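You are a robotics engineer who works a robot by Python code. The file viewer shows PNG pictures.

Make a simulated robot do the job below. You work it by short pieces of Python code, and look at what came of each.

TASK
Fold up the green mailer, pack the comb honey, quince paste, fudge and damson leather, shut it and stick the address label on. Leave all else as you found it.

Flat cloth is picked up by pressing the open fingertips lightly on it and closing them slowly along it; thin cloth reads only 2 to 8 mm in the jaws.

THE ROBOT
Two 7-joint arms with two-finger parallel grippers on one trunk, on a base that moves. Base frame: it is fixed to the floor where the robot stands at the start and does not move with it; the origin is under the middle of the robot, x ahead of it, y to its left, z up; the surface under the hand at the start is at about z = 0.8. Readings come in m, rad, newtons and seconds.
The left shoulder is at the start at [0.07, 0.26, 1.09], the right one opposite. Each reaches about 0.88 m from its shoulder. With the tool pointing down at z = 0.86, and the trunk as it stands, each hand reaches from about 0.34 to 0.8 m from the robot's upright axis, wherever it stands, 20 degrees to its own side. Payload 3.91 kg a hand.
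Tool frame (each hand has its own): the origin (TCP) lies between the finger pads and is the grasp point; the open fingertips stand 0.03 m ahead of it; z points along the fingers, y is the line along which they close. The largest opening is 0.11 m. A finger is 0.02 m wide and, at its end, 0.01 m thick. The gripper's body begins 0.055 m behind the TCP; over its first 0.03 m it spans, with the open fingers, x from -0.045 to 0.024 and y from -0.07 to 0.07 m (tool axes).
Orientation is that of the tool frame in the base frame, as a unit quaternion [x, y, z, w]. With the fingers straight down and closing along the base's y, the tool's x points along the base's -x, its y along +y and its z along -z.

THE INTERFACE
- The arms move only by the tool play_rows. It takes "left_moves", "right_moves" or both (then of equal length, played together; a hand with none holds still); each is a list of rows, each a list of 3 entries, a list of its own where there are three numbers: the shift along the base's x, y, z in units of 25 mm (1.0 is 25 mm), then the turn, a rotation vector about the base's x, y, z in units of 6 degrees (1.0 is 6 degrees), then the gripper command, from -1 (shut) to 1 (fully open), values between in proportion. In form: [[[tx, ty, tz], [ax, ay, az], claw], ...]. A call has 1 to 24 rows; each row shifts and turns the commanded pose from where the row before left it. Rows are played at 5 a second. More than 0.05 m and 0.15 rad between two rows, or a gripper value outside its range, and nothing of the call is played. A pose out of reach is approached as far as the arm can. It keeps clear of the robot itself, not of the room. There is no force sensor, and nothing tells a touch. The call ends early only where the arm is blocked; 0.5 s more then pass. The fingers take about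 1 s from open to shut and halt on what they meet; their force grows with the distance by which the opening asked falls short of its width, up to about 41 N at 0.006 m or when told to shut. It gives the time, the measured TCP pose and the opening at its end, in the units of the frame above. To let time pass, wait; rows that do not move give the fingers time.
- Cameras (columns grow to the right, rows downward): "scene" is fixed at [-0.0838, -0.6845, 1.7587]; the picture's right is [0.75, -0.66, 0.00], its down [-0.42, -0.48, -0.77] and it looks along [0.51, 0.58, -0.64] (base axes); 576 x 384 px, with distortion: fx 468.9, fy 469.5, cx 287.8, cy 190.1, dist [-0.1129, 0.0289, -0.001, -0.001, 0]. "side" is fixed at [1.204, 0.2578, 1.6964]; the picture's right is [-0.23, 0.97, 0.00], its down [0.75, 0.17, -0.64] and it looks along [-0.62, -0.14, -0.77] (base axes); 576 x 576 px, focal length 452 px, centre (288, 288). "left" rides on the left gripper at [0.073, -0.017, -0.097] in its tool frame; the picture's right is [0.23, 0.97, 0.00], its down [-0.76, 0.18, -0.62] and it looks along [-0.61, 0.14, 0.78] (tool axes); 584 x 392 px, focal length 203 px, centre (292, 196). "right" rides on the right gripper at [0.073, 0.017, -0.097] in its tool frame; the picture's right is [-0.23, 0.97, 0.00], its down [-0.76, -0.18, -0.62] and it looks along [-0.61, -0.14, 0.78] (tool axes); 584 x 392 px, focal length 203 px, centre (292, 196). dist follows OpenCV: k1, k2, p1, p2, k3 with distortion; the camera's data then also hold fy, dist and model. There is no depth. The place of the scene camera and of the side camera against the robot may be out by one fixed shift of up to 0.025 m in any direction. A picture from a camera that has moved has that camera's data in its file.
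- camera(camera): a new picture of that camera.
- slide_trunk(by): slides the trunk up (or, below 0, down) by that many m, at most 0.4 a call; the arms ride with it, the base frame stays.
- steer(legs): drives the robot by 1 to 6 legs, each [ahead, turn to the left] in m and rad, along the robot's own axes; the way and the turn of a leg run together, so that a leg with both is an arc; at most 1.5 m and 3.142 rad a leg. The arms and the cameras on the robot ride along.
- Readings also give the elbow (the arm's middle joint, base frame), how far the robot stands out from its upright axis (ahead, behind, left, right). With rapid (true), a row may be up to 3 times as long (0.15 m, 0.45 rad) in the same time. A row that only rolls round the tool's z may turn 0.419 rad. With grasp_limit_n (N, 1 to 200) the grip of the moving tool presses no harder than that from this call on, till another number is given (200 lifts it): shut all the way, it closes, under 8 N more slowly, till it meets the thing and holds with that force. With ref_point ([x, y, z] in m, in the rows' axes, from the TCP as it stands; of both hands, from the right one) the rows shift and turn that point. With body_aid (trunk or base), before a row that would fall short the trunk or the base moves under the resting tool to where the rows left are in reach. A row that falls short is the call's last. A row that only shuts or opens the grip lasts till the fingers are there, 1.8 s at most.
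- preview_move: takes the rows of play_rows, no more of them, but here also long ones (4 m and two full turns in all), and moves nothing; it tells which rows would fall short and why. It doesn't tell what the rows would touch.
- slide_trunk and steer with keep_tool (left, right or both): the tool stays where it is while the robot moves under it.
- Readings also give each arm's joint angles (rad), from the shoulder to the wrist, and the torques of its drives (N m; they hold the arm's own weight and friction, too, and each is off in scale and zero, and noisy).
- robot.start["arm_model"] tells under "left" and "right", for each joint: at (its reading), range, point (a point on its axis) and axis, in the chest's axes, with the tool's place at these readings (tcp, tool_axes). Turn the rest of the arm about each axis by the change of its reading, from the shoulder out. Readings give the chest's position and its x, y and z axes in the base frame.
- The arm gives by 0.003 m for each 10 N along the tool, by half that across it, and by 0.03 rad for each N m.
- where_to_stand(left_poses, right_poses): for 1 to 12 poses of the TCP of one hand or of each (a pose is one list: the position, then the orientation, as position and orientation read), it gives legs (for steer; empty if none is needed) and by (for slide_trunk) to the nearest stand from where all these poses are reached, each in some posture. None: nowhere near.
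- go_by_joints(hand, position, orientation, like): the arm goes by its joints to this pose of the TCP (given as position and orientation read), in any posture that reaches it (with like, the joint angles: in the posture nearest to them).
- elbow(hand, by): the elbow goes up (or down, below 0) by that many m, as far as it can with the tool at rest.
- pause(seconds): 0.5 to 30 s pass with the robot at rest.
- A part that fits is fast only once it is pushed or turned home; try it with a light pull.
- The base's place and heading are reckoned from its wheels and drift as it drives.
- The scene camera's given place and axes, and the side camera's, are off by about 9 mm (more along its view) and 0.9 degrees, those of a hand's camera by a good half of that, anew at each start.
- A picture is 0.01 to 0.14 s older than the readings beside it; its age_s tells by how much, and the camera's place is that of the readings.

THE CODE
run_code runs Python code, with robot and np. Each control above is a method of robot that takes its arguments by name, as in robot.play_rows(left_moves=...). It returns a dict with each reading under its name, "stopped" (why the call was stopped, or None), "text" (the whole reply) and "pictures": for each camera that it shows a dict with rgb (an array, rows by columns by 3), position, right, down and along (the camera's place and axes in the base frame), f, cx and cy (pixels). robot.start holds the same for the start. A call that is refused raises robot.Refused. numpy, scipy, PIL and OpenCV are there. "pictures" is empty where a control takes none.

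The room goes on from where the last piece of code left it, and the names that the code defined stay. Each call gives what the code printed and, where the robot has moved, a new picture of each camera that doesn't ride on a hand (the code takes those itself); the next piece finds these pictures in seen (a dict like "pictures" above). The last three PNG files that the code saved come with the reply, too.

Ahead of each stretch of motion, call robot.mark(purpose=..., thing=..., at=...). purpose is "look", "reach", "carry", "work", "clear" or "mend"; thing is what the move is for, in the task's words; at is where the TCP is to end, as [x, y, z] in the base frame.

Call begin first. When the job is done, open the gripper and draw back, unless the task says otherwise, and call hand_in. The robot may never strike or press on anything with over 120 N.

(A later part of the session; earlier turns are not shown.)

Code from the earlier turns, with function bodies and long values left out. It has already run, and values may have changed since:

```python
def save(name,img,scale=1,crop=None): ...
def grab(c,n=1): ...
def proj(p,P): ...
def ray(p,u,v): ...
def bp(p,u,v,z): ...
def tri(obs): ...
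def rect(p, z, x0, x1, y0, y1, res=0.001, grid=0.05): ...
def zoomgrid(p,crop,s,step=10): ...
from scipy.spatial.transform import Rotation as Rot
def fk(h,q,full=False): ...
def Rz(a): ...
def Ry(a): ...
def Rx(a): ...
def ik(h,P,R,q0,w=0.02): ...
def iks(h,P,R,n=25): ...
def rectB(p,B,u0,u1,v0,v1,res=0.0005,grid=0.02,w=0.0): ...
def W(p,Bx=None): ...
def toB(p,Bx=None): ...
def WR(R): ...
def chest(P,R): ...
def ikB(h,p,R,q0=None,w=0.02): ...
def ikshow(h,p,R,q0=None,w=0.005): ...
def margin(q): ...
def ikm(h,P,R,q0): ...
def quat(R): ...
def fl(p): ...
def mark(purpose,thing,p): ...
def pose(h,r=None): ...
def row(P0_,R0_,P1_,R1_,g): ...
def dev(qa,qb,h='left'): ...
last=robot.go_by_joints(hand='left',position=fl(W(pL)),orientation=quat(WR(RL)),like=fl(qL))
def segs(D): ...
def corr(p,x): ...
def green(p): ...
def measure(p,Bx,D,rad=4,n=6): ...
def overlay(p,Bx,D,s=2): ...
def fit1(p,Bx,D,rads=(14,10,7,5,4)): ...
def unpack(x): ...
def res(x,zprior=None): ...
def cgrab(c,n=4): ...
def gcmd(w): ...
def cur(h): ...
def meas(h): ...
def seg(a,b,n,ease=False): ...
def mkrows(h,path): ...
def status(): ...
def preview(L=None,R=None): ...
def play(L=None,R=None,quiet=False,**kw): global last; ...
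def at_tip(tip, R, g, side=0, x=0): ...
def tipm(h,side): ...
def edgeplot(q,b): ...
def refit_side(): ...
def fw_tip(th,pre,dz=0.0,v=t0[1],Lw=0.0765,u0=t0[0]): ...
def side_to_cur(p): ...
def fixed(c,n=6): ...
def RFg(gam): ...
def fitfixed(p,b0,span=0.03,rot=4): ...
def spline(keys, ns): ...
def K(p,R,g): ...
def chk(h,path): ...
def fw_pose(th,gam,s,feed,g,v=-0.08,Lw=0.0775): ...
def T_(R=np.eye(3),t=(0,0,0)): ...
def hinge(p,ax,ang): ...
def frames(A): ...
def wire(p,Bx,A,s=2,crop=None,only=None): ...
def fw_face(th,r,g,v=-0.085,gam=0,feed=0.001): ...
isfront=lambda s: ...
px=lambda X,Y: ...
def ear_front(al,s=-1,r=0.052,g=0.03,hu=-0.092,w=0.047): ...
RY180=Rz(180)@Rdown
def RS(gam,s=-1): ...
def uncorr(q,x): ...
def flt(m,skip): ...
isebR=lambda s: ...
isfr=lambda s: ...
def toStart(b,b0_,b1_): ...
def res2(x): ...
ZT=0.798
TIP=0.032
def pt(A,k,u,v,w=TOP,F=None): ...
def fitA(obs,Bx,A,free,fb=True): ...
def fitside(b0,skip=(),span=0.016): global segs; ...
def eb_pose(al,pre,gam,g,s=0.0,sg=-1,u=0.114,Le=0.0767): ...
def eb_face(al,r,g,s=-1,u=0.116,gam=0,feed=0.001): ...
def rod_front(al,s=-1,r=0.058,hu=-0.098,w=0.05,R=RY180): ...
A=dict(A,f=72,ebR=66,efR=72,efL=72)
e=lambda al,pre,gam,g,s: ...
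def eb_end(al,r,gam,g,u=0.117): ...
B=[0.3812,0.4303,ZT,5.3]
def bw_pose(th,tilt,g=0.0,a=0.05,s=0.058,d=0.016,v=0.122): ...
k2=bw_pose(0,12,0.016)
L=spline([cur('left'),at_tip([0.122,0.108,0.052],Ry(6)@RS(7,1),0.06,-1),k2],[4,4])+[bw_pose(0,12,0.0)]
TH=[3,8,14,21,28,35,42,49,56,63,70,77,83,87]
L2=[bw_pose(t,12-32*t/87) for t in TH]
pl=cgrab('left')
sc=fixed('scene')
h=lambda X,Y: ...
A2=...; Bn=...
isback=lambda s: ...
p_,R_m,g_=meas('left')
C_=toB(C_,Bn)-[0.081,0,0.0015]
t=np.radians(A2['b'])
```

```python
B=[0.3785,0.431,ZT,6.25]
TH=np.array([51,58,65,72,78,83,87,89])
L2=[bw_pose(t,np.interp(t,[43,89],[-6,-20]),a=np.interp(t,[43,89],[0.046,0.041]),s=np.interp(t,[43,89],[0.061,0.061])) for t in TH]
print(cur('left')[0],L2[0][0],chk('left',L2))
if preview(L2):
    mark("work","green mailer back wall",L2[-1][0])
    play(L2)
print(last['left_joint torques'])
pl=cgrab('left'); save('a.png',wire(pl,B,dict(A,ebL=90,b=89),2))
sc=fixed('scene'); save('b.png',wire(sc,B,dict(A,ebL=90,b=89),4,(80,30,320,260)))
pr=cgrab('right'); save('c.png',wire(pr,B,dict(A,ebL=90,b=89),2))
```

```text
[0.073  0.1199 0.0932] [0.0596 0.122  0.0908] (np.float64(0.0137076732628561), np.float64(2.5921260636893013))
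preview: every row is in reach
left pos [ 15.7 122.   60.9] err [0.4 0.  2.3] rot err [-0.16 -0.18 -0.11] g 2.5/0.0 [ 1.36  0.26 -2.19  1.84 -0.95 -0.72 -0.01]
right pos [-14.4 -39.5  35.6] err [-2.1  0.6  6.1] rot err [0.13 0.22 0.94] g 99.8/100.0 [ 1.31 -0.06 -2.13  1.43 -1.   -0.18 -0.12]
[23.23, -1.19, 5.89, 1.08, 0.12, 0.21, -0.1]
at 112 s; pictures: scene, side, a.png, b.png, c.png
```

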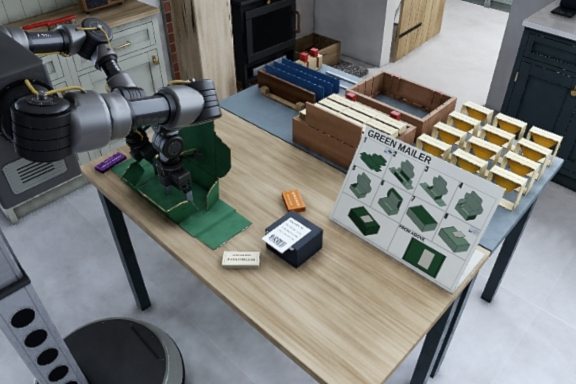

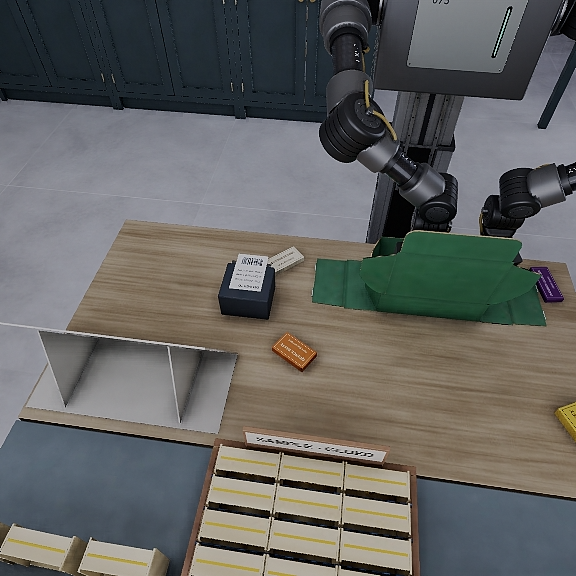

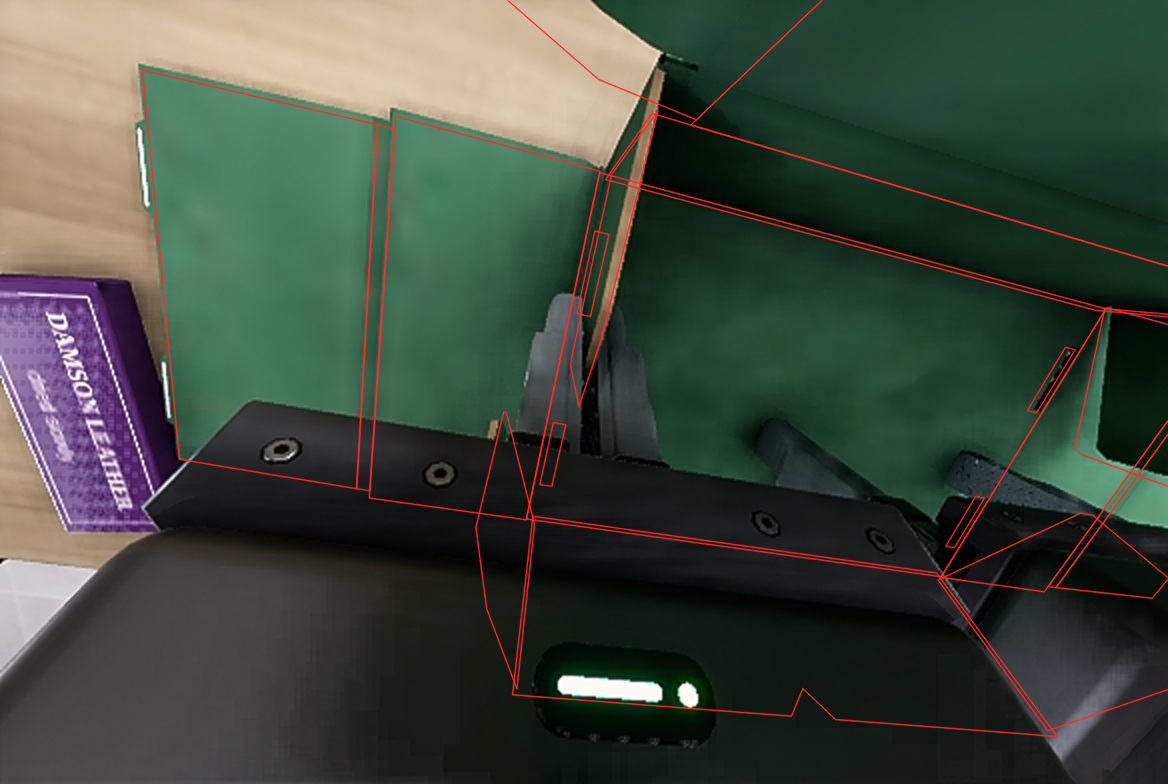

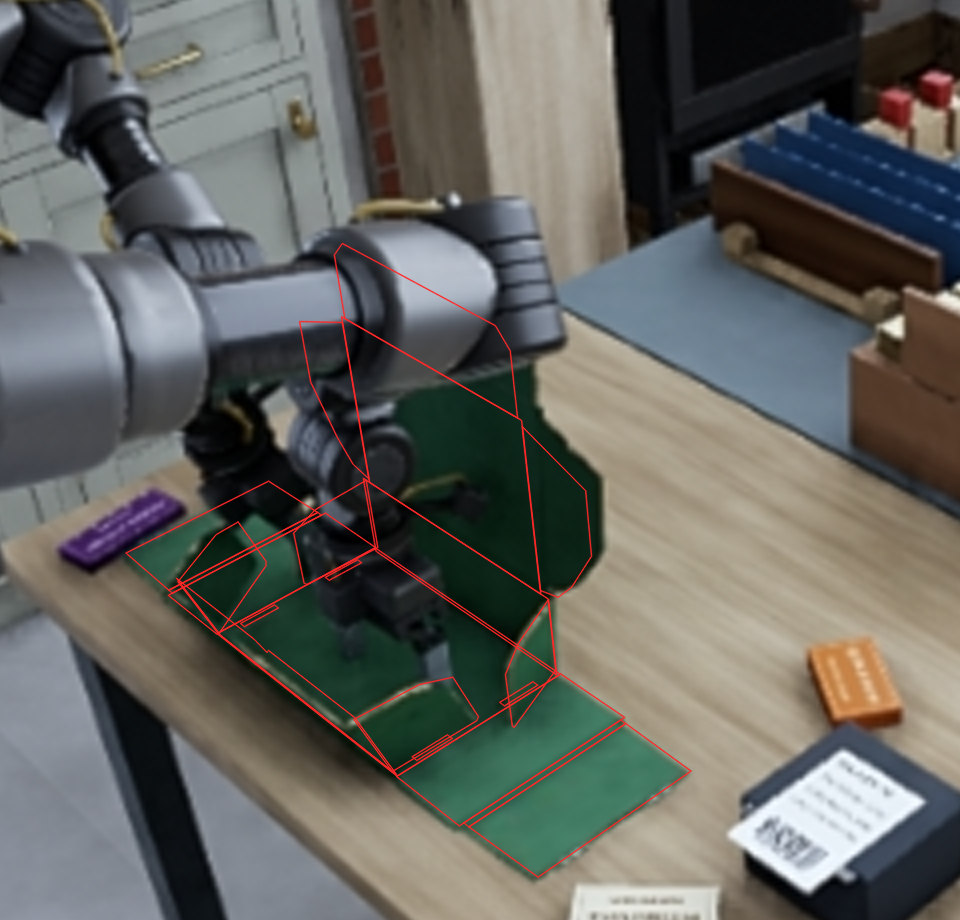

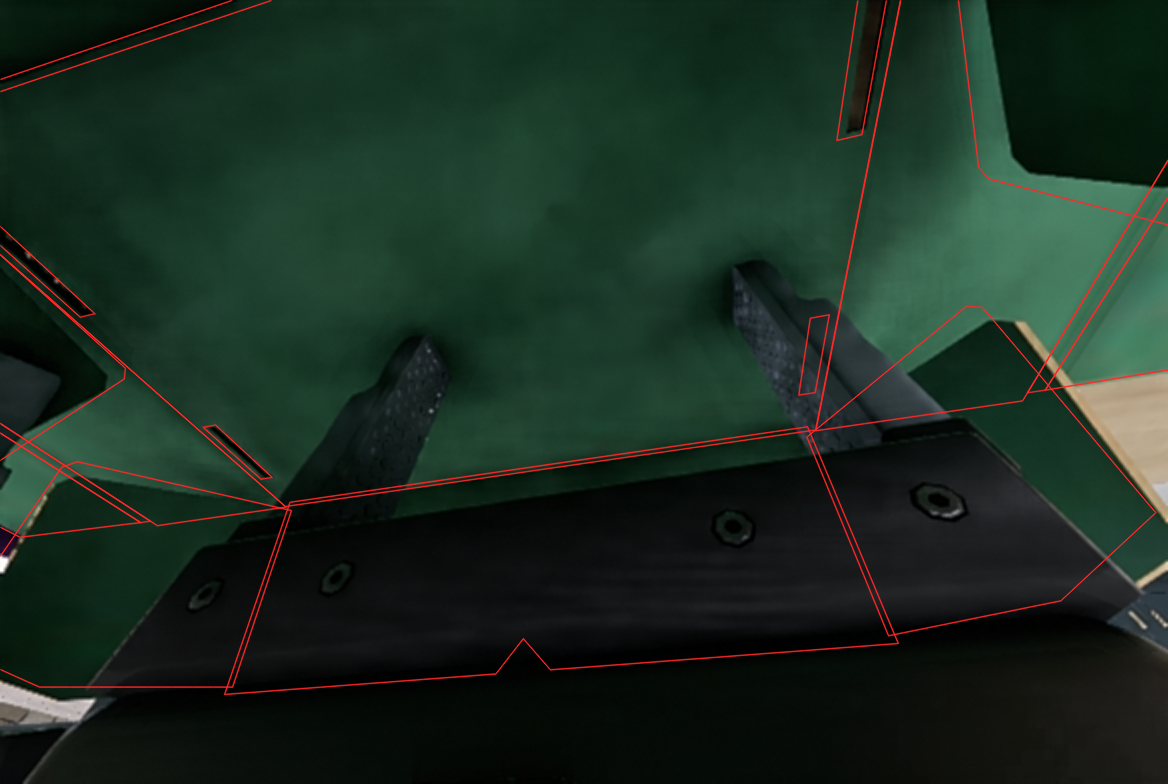

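```python
def rot_about(k,p0,ax,ang):
    R=Rot.from_rotvec(np.array(ax,float)*np.radians(ang)).as_matrix(); p0=np.array(p0,float)
    return (p0+R@(k[0]-p0),R@k[1],k[2])
c=cur('left')
L=[c]+[rot_about(c,(0.081,0,0.0015),(0,-1,0),a) for a in (3,6,8)]
L+=[(L[-1][0]-[0,0,0.002],L[-1][1],0.0)]
mark("work","green mailer back wall",L[-1][0])
if preview(L): play(L,grasp_limit_n=200)
print(last['left_joint torques'])
pl=cgrab('left'); save('a.png',wire(pl,B,dict(A,ebL=90,b=91),2))
sd=fixed('side'); save('b.png',wire(sd,B,dict(A,ebL=90,b=91),5,(300,195,560,345)))
```

```text
preview: every row is in reach
left pos [  7.9 121.8  51.4] err [-0.  -0.2  4.5] rot err [-0.1   0.07  0.34] g 2.0/0.0 [ 1.26  0.27 -2.17  1.85 -0.98 -0.95  0.01]
right pos [-14.6 -39.4  35.6] err [-2.3  0.6  6.1] rot err [-0.01 -0.11  0.94] g 99.8/100.0 [ 1.3  -0.06 -2.14  1.42 -0.99 -0.19 -0.12]
[18.85, -0.41, 4.09, 1.85, 0.48, 0.45, -0.13]
at 113 s; pictures: scene, side, a.png, b.png
```

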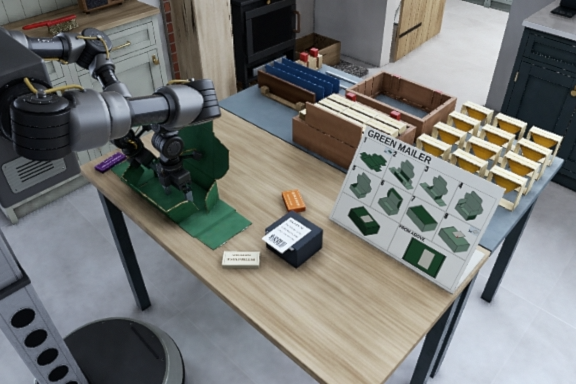

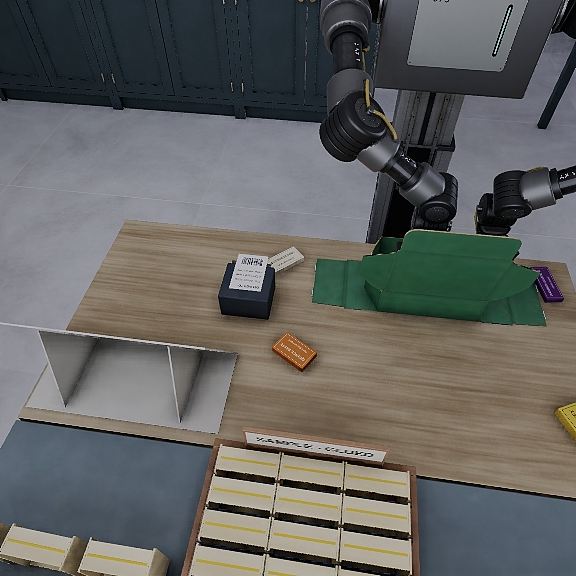

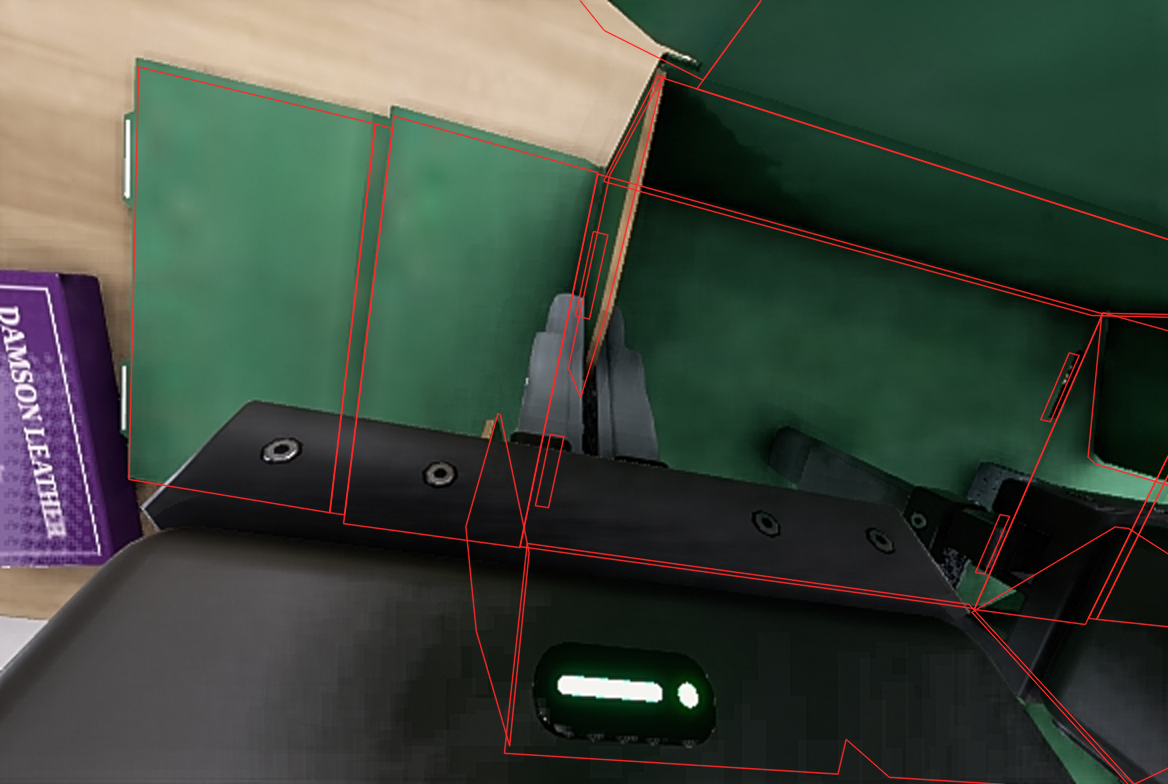

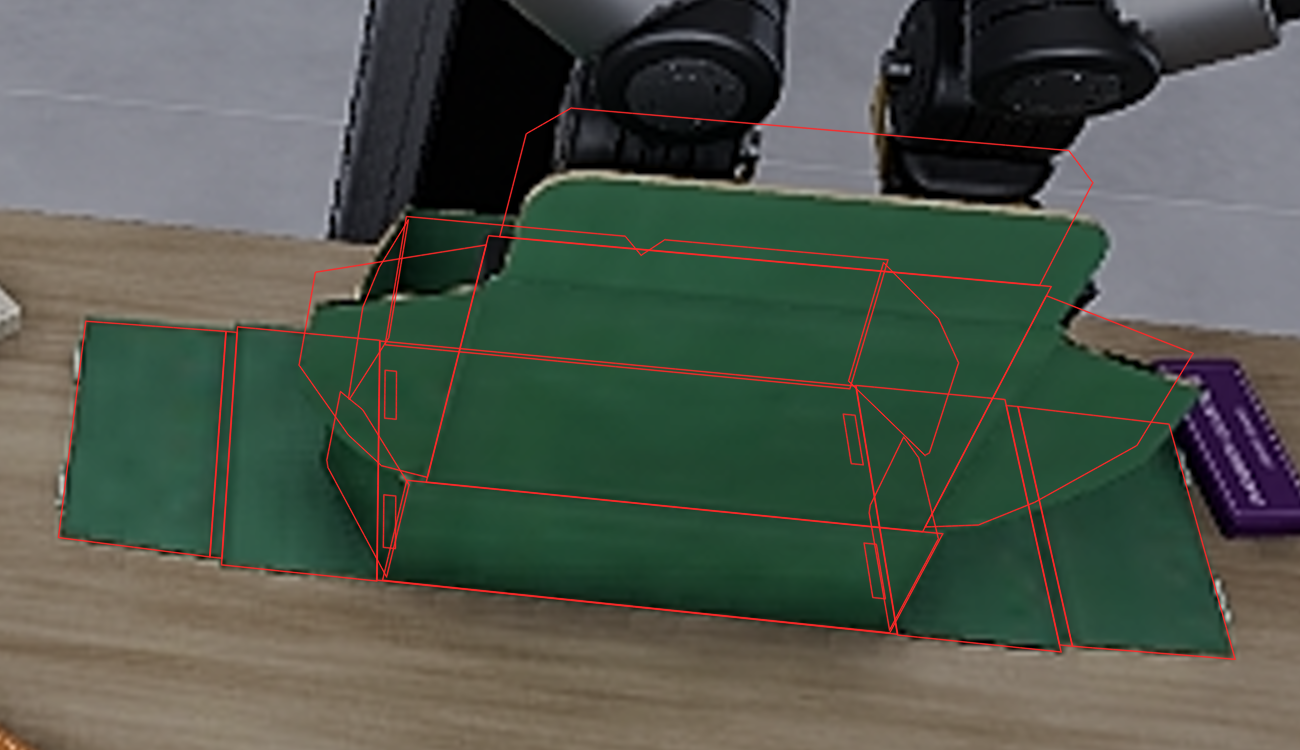

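```python
G=0.10
c=cur('right')
rk=[c,K([-0.03,-0.04,0.075],RY180,0.09),K([-0.035,-0.065,0.135],RY180,0.07),K([-0.035,-0.19,0.135],RS(2),0.07),K([-0.022,-0.243,0.075],RS(3.8),G),at_tip([-0.013,-0.295,0.008],RS(3.8),G,1),at_tip([-0.013,-0.294,-0.0015],RS(3.8),G,1)]
R_=spline(rk,[2,2,4,3,2,2])
print(chk('right',R_))
if preview(R=R_):
    mark("reach","green mailer right side wall",R_[-1][0])
    play(R=R_)
print(tipm('right',1),tipm('right',-1),last['right_joint torques'])
A=dict(A,ebL=90,b=91)
pr=cgrab('right'); save('a.png',wire(pr,B,A,2))
sd=fixed('side'); save('b.png',wire(sd,B,A,5,(280,195,560,345)))
```

```text
(np.float64(0.03754930946922037), np.float64(0.5999999999999999))
preview: every row is in reach
left pos [  7.9 121.7  51.4] err [-0.1 -0.3  4.5] rot err [-0.08  0.07  0.23] g 2.0/0.0 [ 1.27  0.27 -2.17  1.86 -1.   -0.95  0.02]
right pos [ -14.4 -246.1   35.2] err [-1.4  0.1  1.5] rot err [-0.71 -0.18  0.28] g 100.5/100.0 [ 1.34  0.5  -2.17  1.72 -0.84 -0.27 -0.45]
[-0.014  -0.2945  0.0005] [-0.0145 -0.1942  0.006 ] [12.86, -0.01, 3.91, 1.28, 0.77, 0.18, -0.13]
at 117 s; pictures: scene, side, a.png, b.png
```

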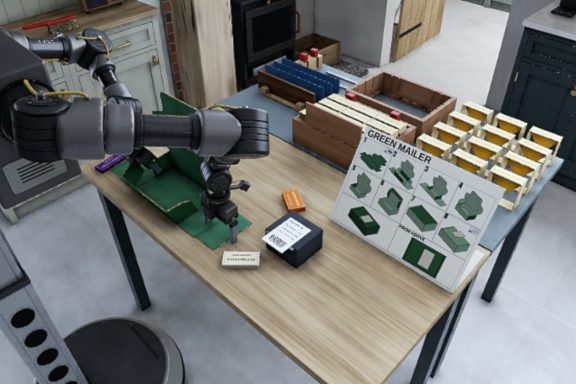

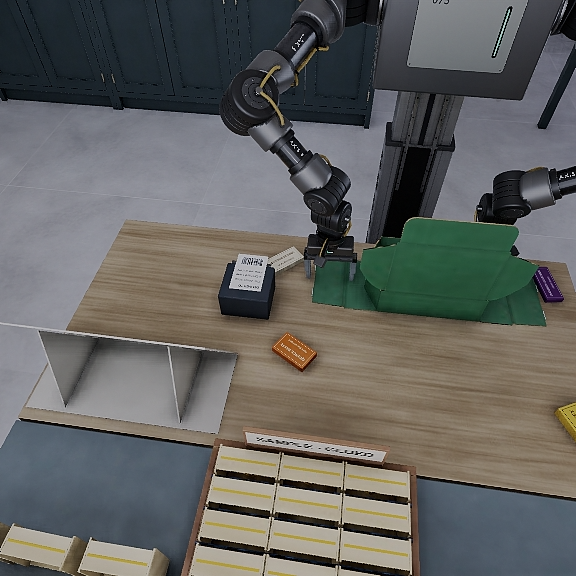

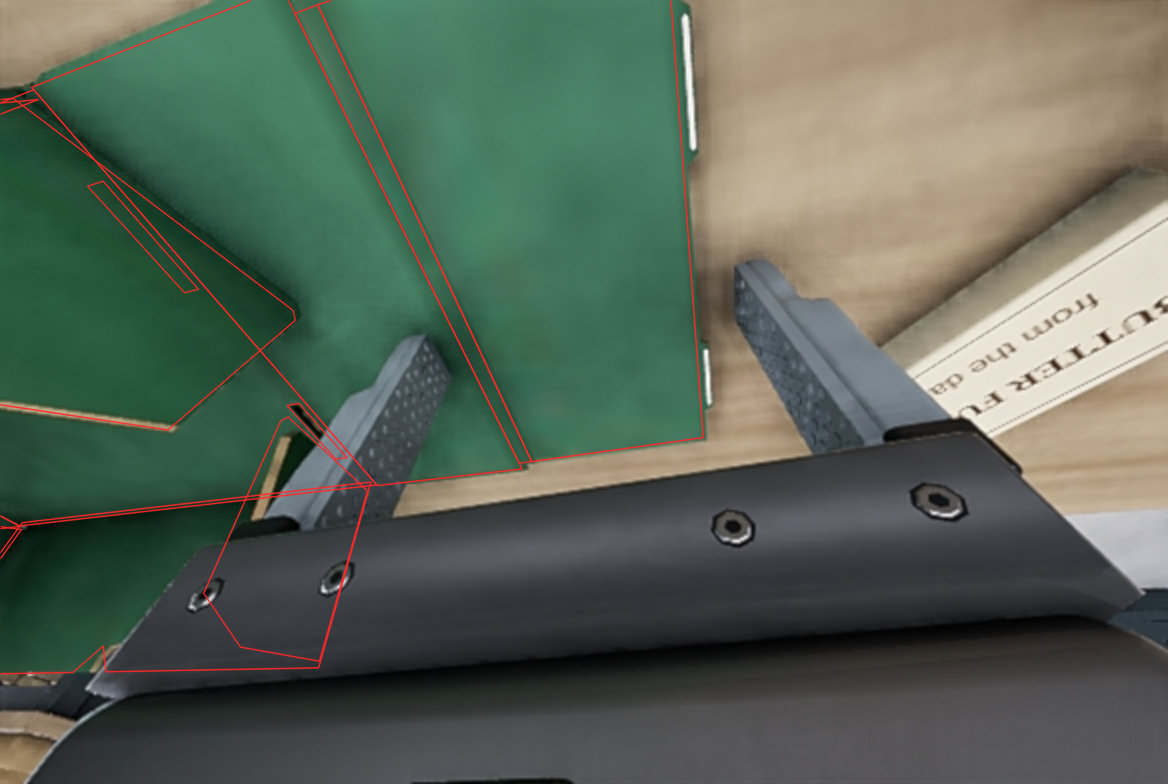

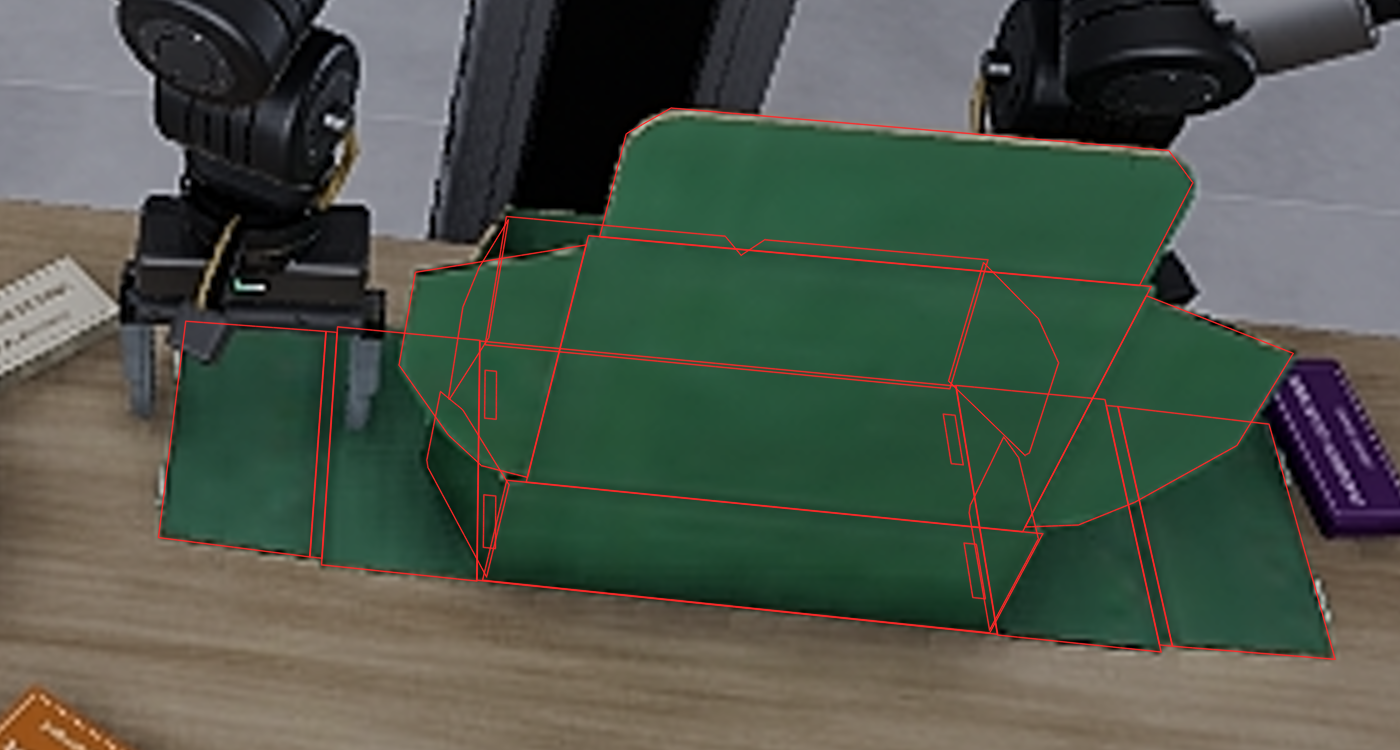

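```python
def iw_end(be,pre,gam,g,sg=-1,u=-0.013,dz=0.0,Li=0.0764):
    b=np.radians(be); r=Li-pre
    return at_tip([u,sg*(0.2015+0.006*np.cos(b/2)+r*np.cos(b)),0.001+0.006*np.sin(b/2)+r*np.sin(b)+dz],RS(gam,sg),g,-sg)
R_=[iw_end(0,pre,3.8,G,dz=-0.0025) for pre in (-0.004,0.001,0.0045)]+[iw_end(0.3,0.005,3.8,G,dz=-0.0008)]
R_+=[iw_end(be,0.005,gam,G) for be,gam in [(3.5,4),(9,5),(16,7),(24,10),(32,13),(40,15),(48,15),(55,15)]]
print(chk('right',R_))
if preview(R=R_):
    mark("work","green mailer right inner wall",R_[-1][0])
    play(R=R_)
print(tipm('right',1),last['right_joint torques'])
pr=cgrab('right'); save('a.png',wire(pr,B,dict(A,sR=27.5,iR=27.5),2))
```

```text
(np.float64(0.012199025935623938), np.float64(3.0000000000000027))
preview: every row is in reach
left pos [  7.9 121.8  51.4] err [-0.  -0.2  4.5] rot err [-0.1   0.07  0.34] g 2.0/0.0 [ 1.26  0.27 -2.17  1.86 -0.99 -0.95  0.02]
right pos [ -13.6 -209.7  104.6] err [-0.6 -1.9 -1.5] rot err [-0.51 -0.11  0.09] g 100.7/100.0 [ 1.43  0.59 -2.08  1.88 -0.79 -0.19 -0.42]
[-0.0135 -0.2504  0.061 ] [15.3, -0.14, 6.88, 2.56, 1.2, 0.43, -0.29]
at 120 s; pictures: scene, side, a.png
```

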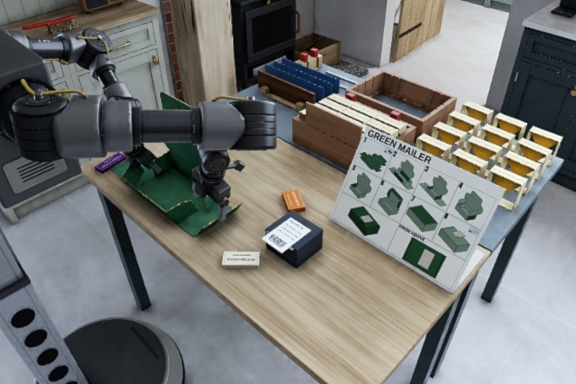

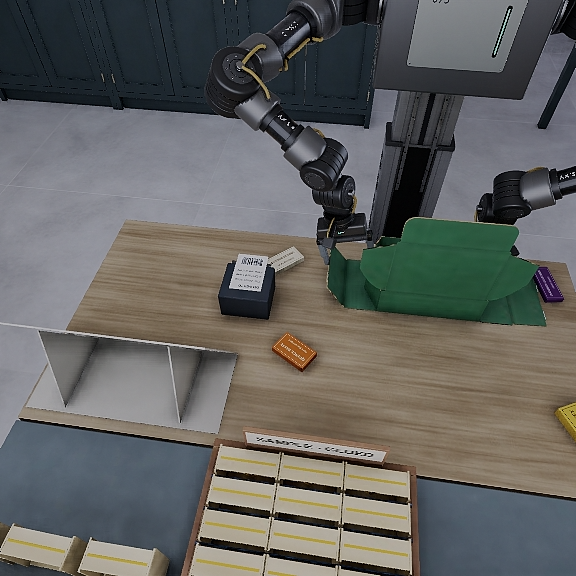

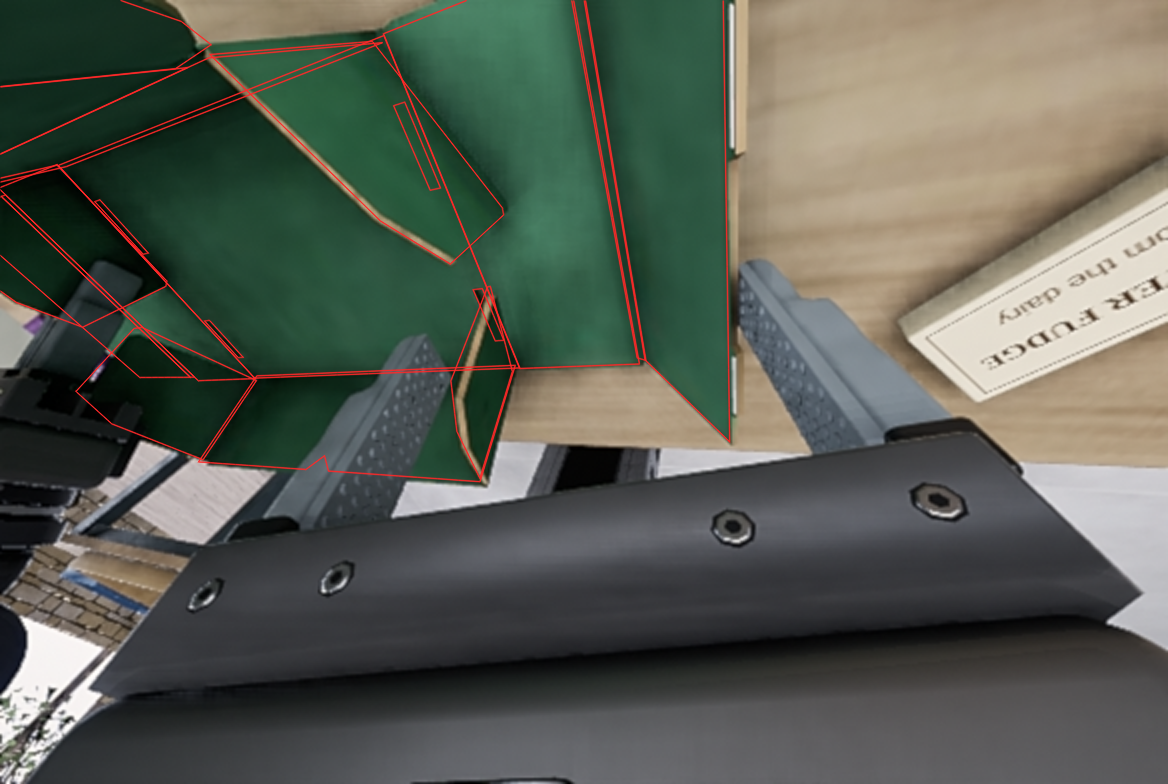

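```python
R_=[iw_end(63,0.0055,14,G),iw_end(72,0.007,12,G),iw_end(81,0.010,9,0.09),iw_end(87,0.014,6,0.07,u=-0.016),iw_end(88,0.02,3,0.045,u=-0.022),iw_end(88,0.026,1,0.025,u=-0.028)]
kp=at_tip([-0.033,-0.2057,0.052],RY180,0.012)
R_+=[kp,(kp[0],kp[1],0.0)]
print(chk('right',R_))
if preview(R=R_):
    mark("work","green mailer right inner wall",R_[-1][0])
    play(R=R_,grasp_limit_n=200)
print(tipm('right',1),last['right_joint torques'])
pr=cgrab('right'); save('a.png',wire(pr,B,dict(A,sR=45,iR=45),2))
```

```text
(np.float64(0.013834156846617419), np.float64(3.000000000000001))
preview: every row is in reach
left pos [  7.8 121.3  51.4] err [-0.1 -0.7  4.5] rot err [-0.19  0.08  0.2 ] g 2.0/0.0 [ 1.27  0.27 -2.17  1.87 -1.   -0.95  0.02]
right pos [ -34.  -205.    82.2] err [-1.   0.7 -1.8] rot err [ 0.22 -0.24 -0.06] g 2.6/0.0 [ 1.43  0.39 -2.16  1.88 -0.99 -0.31 -0.17]
[-0.0339 -0.2062  0.0502] [15.57, 0.84, 4.57, 2.0, -0.83, -0.13, -0.34]
at 122 s; pictures: scene, side, a.png
```

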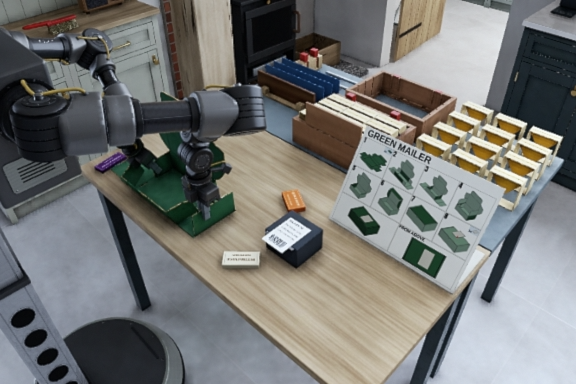

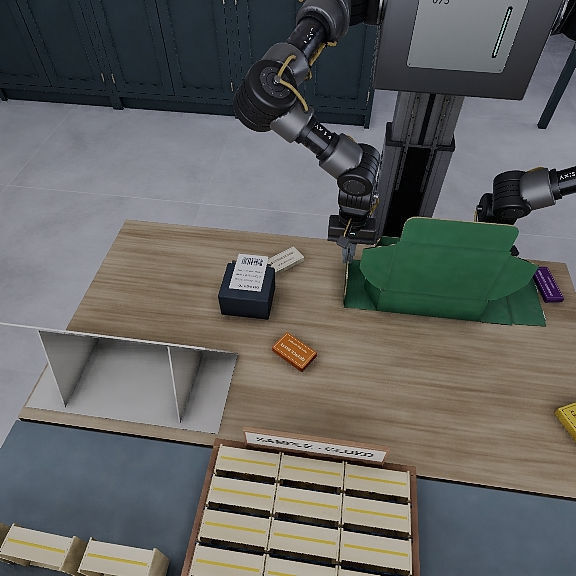

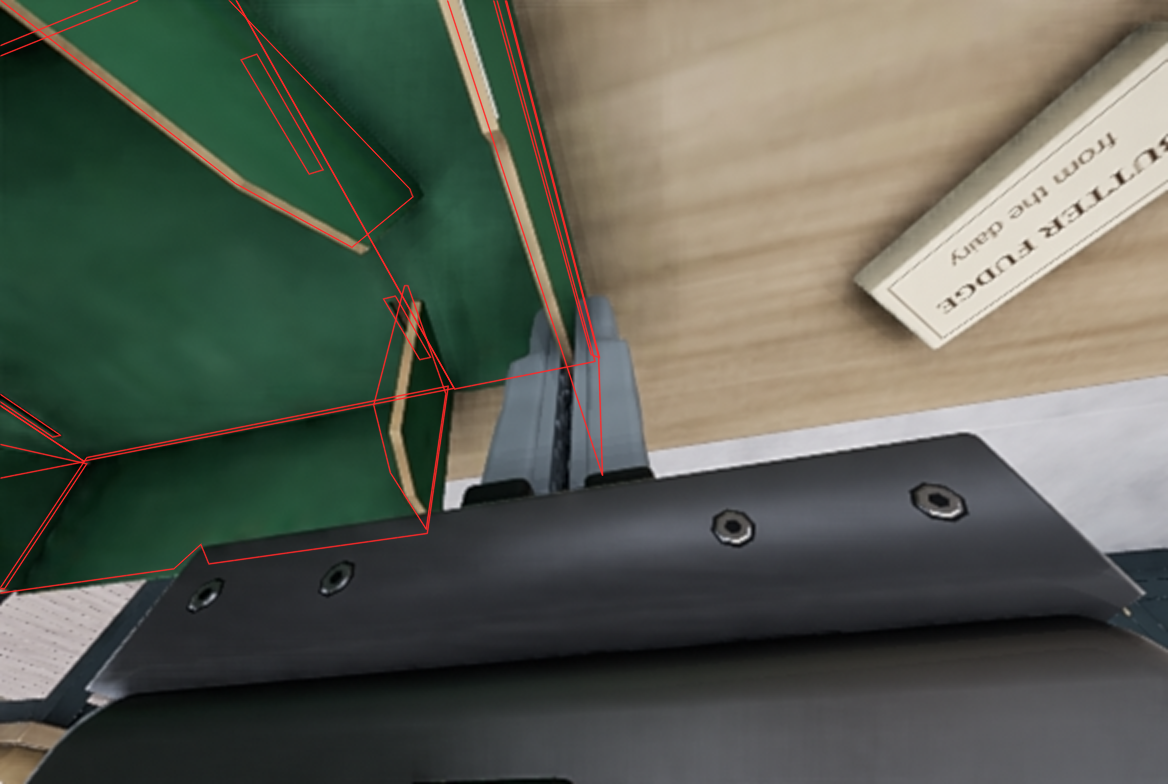

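```python
LH=cur('left'); lm=meas('left'); LM=(lm[0]-[0,0,0.001],LH[1],0.0)
def lean(a): return rot_about(LM,(0.081,0,0.0015),(0,-1,0),-a)
def ow_pose(t0,sg=-1,u=-0.033,d=0.0445,g=0.0):
    t=np.radians(t0); m=np.radians(t0+(90-t0)/2)
    return at_tip([u,sg*(0.125+0.0765*np.cos(t)+0.006*np.cos(m)),0.0015+0.0765*np.sin(t)+0.006*np.sin(m)+d],RY180,g)
L=[lean(a) for a in (2,8,14,20,23)]
R_=[ow_pose(0)]*2+[ow_pose(t) for t in (2,7,14,23,32,41,50,59,68,76,82,86)]
if preview(L,R_):
    mark("work","green mailer right side wall",R_[-1][0])
    play(L,R_)
print(last['left_joint torques'],last['right_joint torques'])
A=dict(A,b=68,oR=86,sR=2,iR=2,efR=85,ebR=85,f=68)
pl=cgrab('left'); save('a.png',wire(pl,B,A,2))
pr=cgrab('right'); save('b.png',wire(pr,B,A,2))
sc=fixed('scene'); save('c.png',sc,4,(80,60,320,260))
```

```text
preview: every row is in reach
left pos [ 32.6 121.2  75.8] err [-0.2 -0.1  0.7] rot err [0.3  0.05 0.07] g 2.0/0.0 [ 1.38  0.3  -2.04  1.69 -1.05 -0.32 -0.17]
right pos [ -33.6 -130.6  159.5] err [-0.6 -0.1 -0.8] rot err [-0.81 -0.19 -0.18] g 2.5/0.0 [ 1.58  0.21 -2.06  1.98 -1.13 -0.17  0.12]
[27.48, -0.51, 7.07, 0.85, 0.54, 0.02, -0.17] [15.81, -0.43, 6.88, 1.15, 1.04, -0.29, -0.44]
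at 125 s; pictures: scene, side, a.png, b.png, c.png
```

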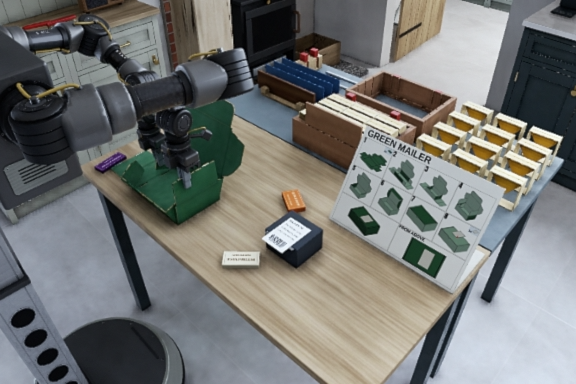

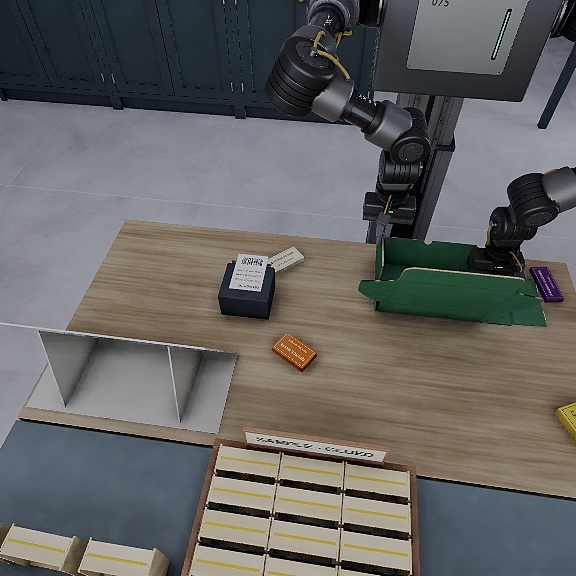

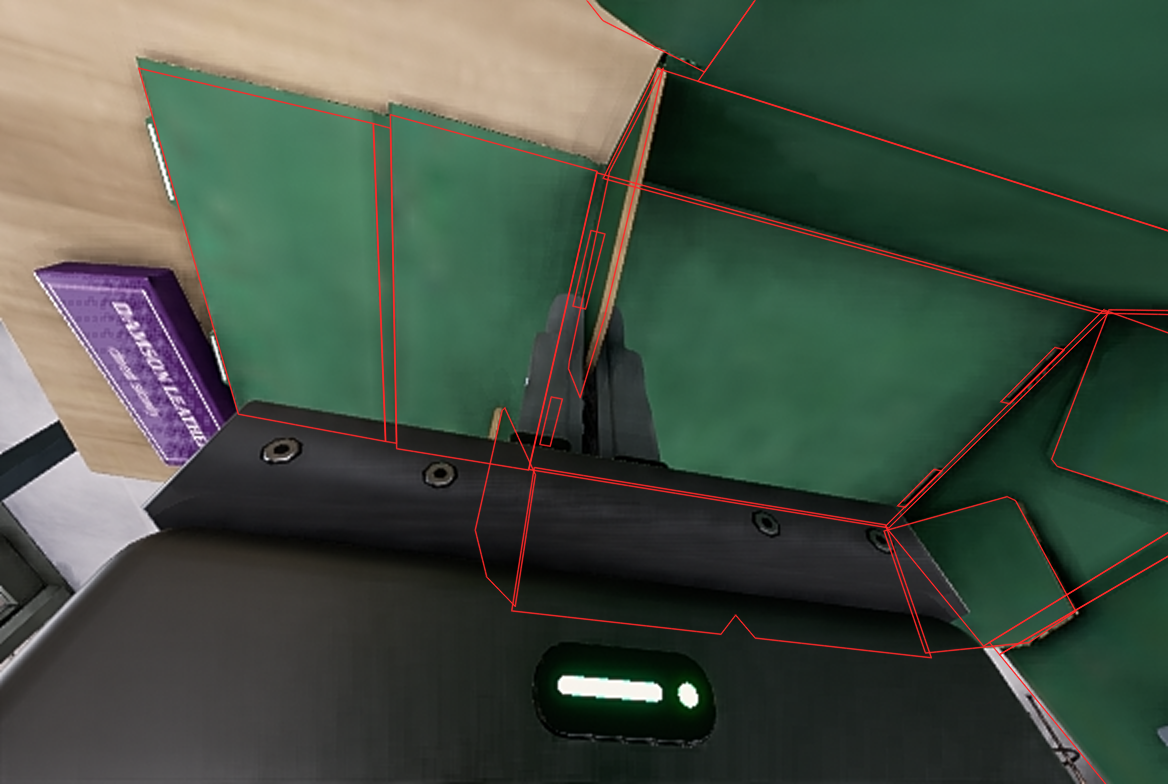

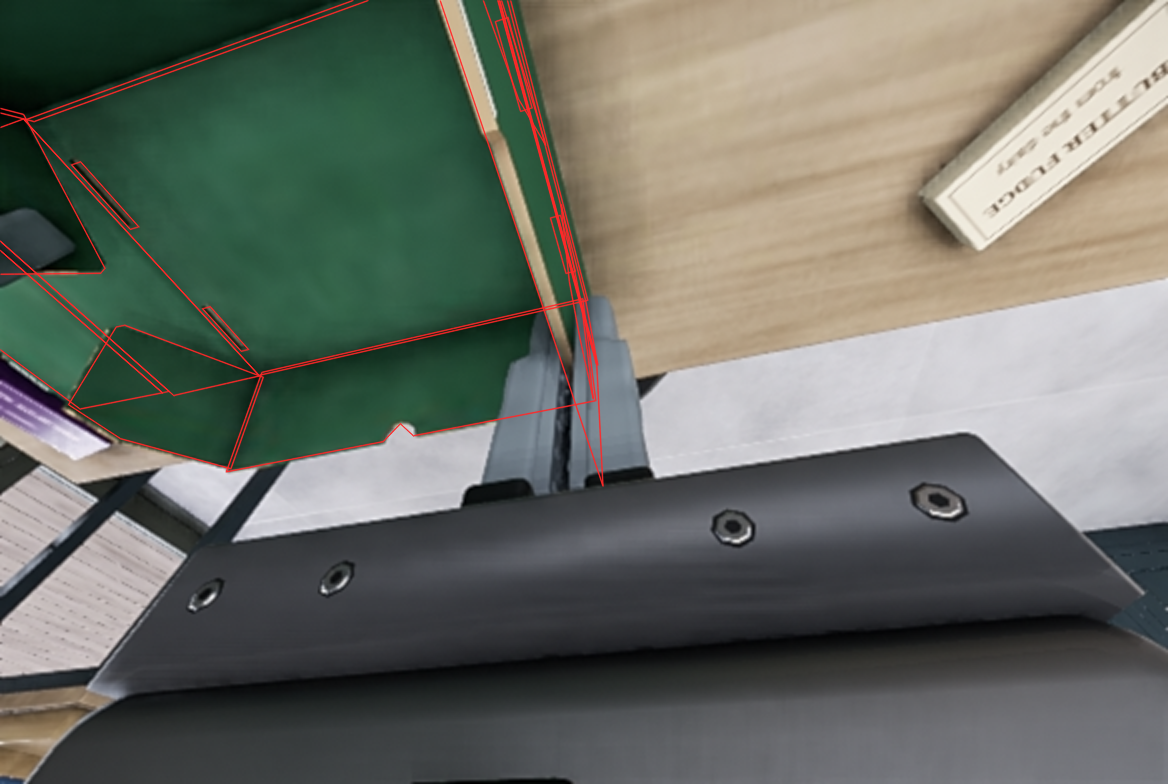

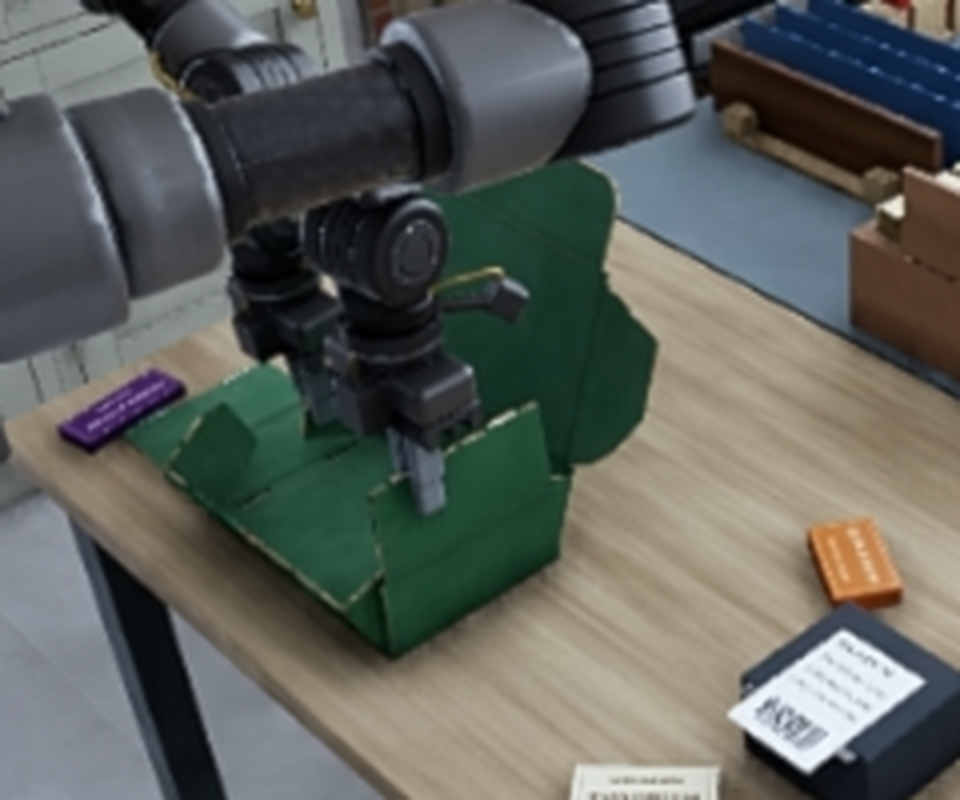

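```python
L=[lean(a) for a in (18,11,5,1)]+[(LH[0]+[0,0,0.001],LH[1],0.0)]
def two(x,w,gam,g,sg=-1,u=-0.018,back=8):
    # outer pad's tip at x outside the side crease, height w
    R=Rx(-sg*gam)@Ry(-back)@RY180
    return at_tip([u,sg*(0.125+x),w],R,g,-sg)
c=cur('right')
R_=[c]*3+[(c[0],c[1],0.0)]
rk=[c,two(0.03,0.128,2,0.035,u=-0.033,back=0),two(0.065,0.16,14,0.05,u=-0.03,back=2),two(0.125,0.145,34,0.05,u=-0.025,back=5),two(0.135,0.075,58,0.05),two(0.115,0.058,65,0.05)]
R_+=spline(rk,[2,2,3,3,2])
print(chk('right',R_))
AP=[two(x,w,65,0.05) for x,w in [(0.095,0.056),(0.075,0.056),(0.055,0.058),(0.035,0.061),(0.018,0.064),(0.006,0.066),(0.001,0.066)]]
RO=[two(0.001,0.066,gm,0.05) for gm in (58,50,42,34,26,18,10,4,0)]
if preview(L,R_+AP+RO):
    mark("reach","green mailer right side wall",R_[-1][0])
    play(L,R_)
A=dict(A,b=91,oR=42,sR=15,iR=15,efR=66,ebR=86,f=70)
pl=cgrab('left'); save('a.png',wire(pl,B,A,2))
pr=cgrab('right'); save('b.png',wire(pr,B,A,2))
sc=fixed('scene'); save('c.png',wire(sc,B,A,4,(80,60,320,260)))
```

```text
(np.float64(0.032083513512848466), np.float64(8.061348197633635))
preview: every row is in reach
left pos [  9.9 123.6  50.7] err [2.  1.6 2.8] rot err [-0.13  0.66  0.09] g 2.0/0.0 [ 1.26  0.28 -2.15  1.86 -0.99 -0.94 -0.01]
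right pos [ -24.2 -258.3   91.3] err [-1.7 -0.2 -2.7] rot err [-0.18  0.13  0.14] g 50.3/50.0 [ 0.96  0.97 -1.89  1.6  -0.03  0.56 -0.9 ]
at 129 s; pictures: scene, side, a.png, b.png, c.png
```

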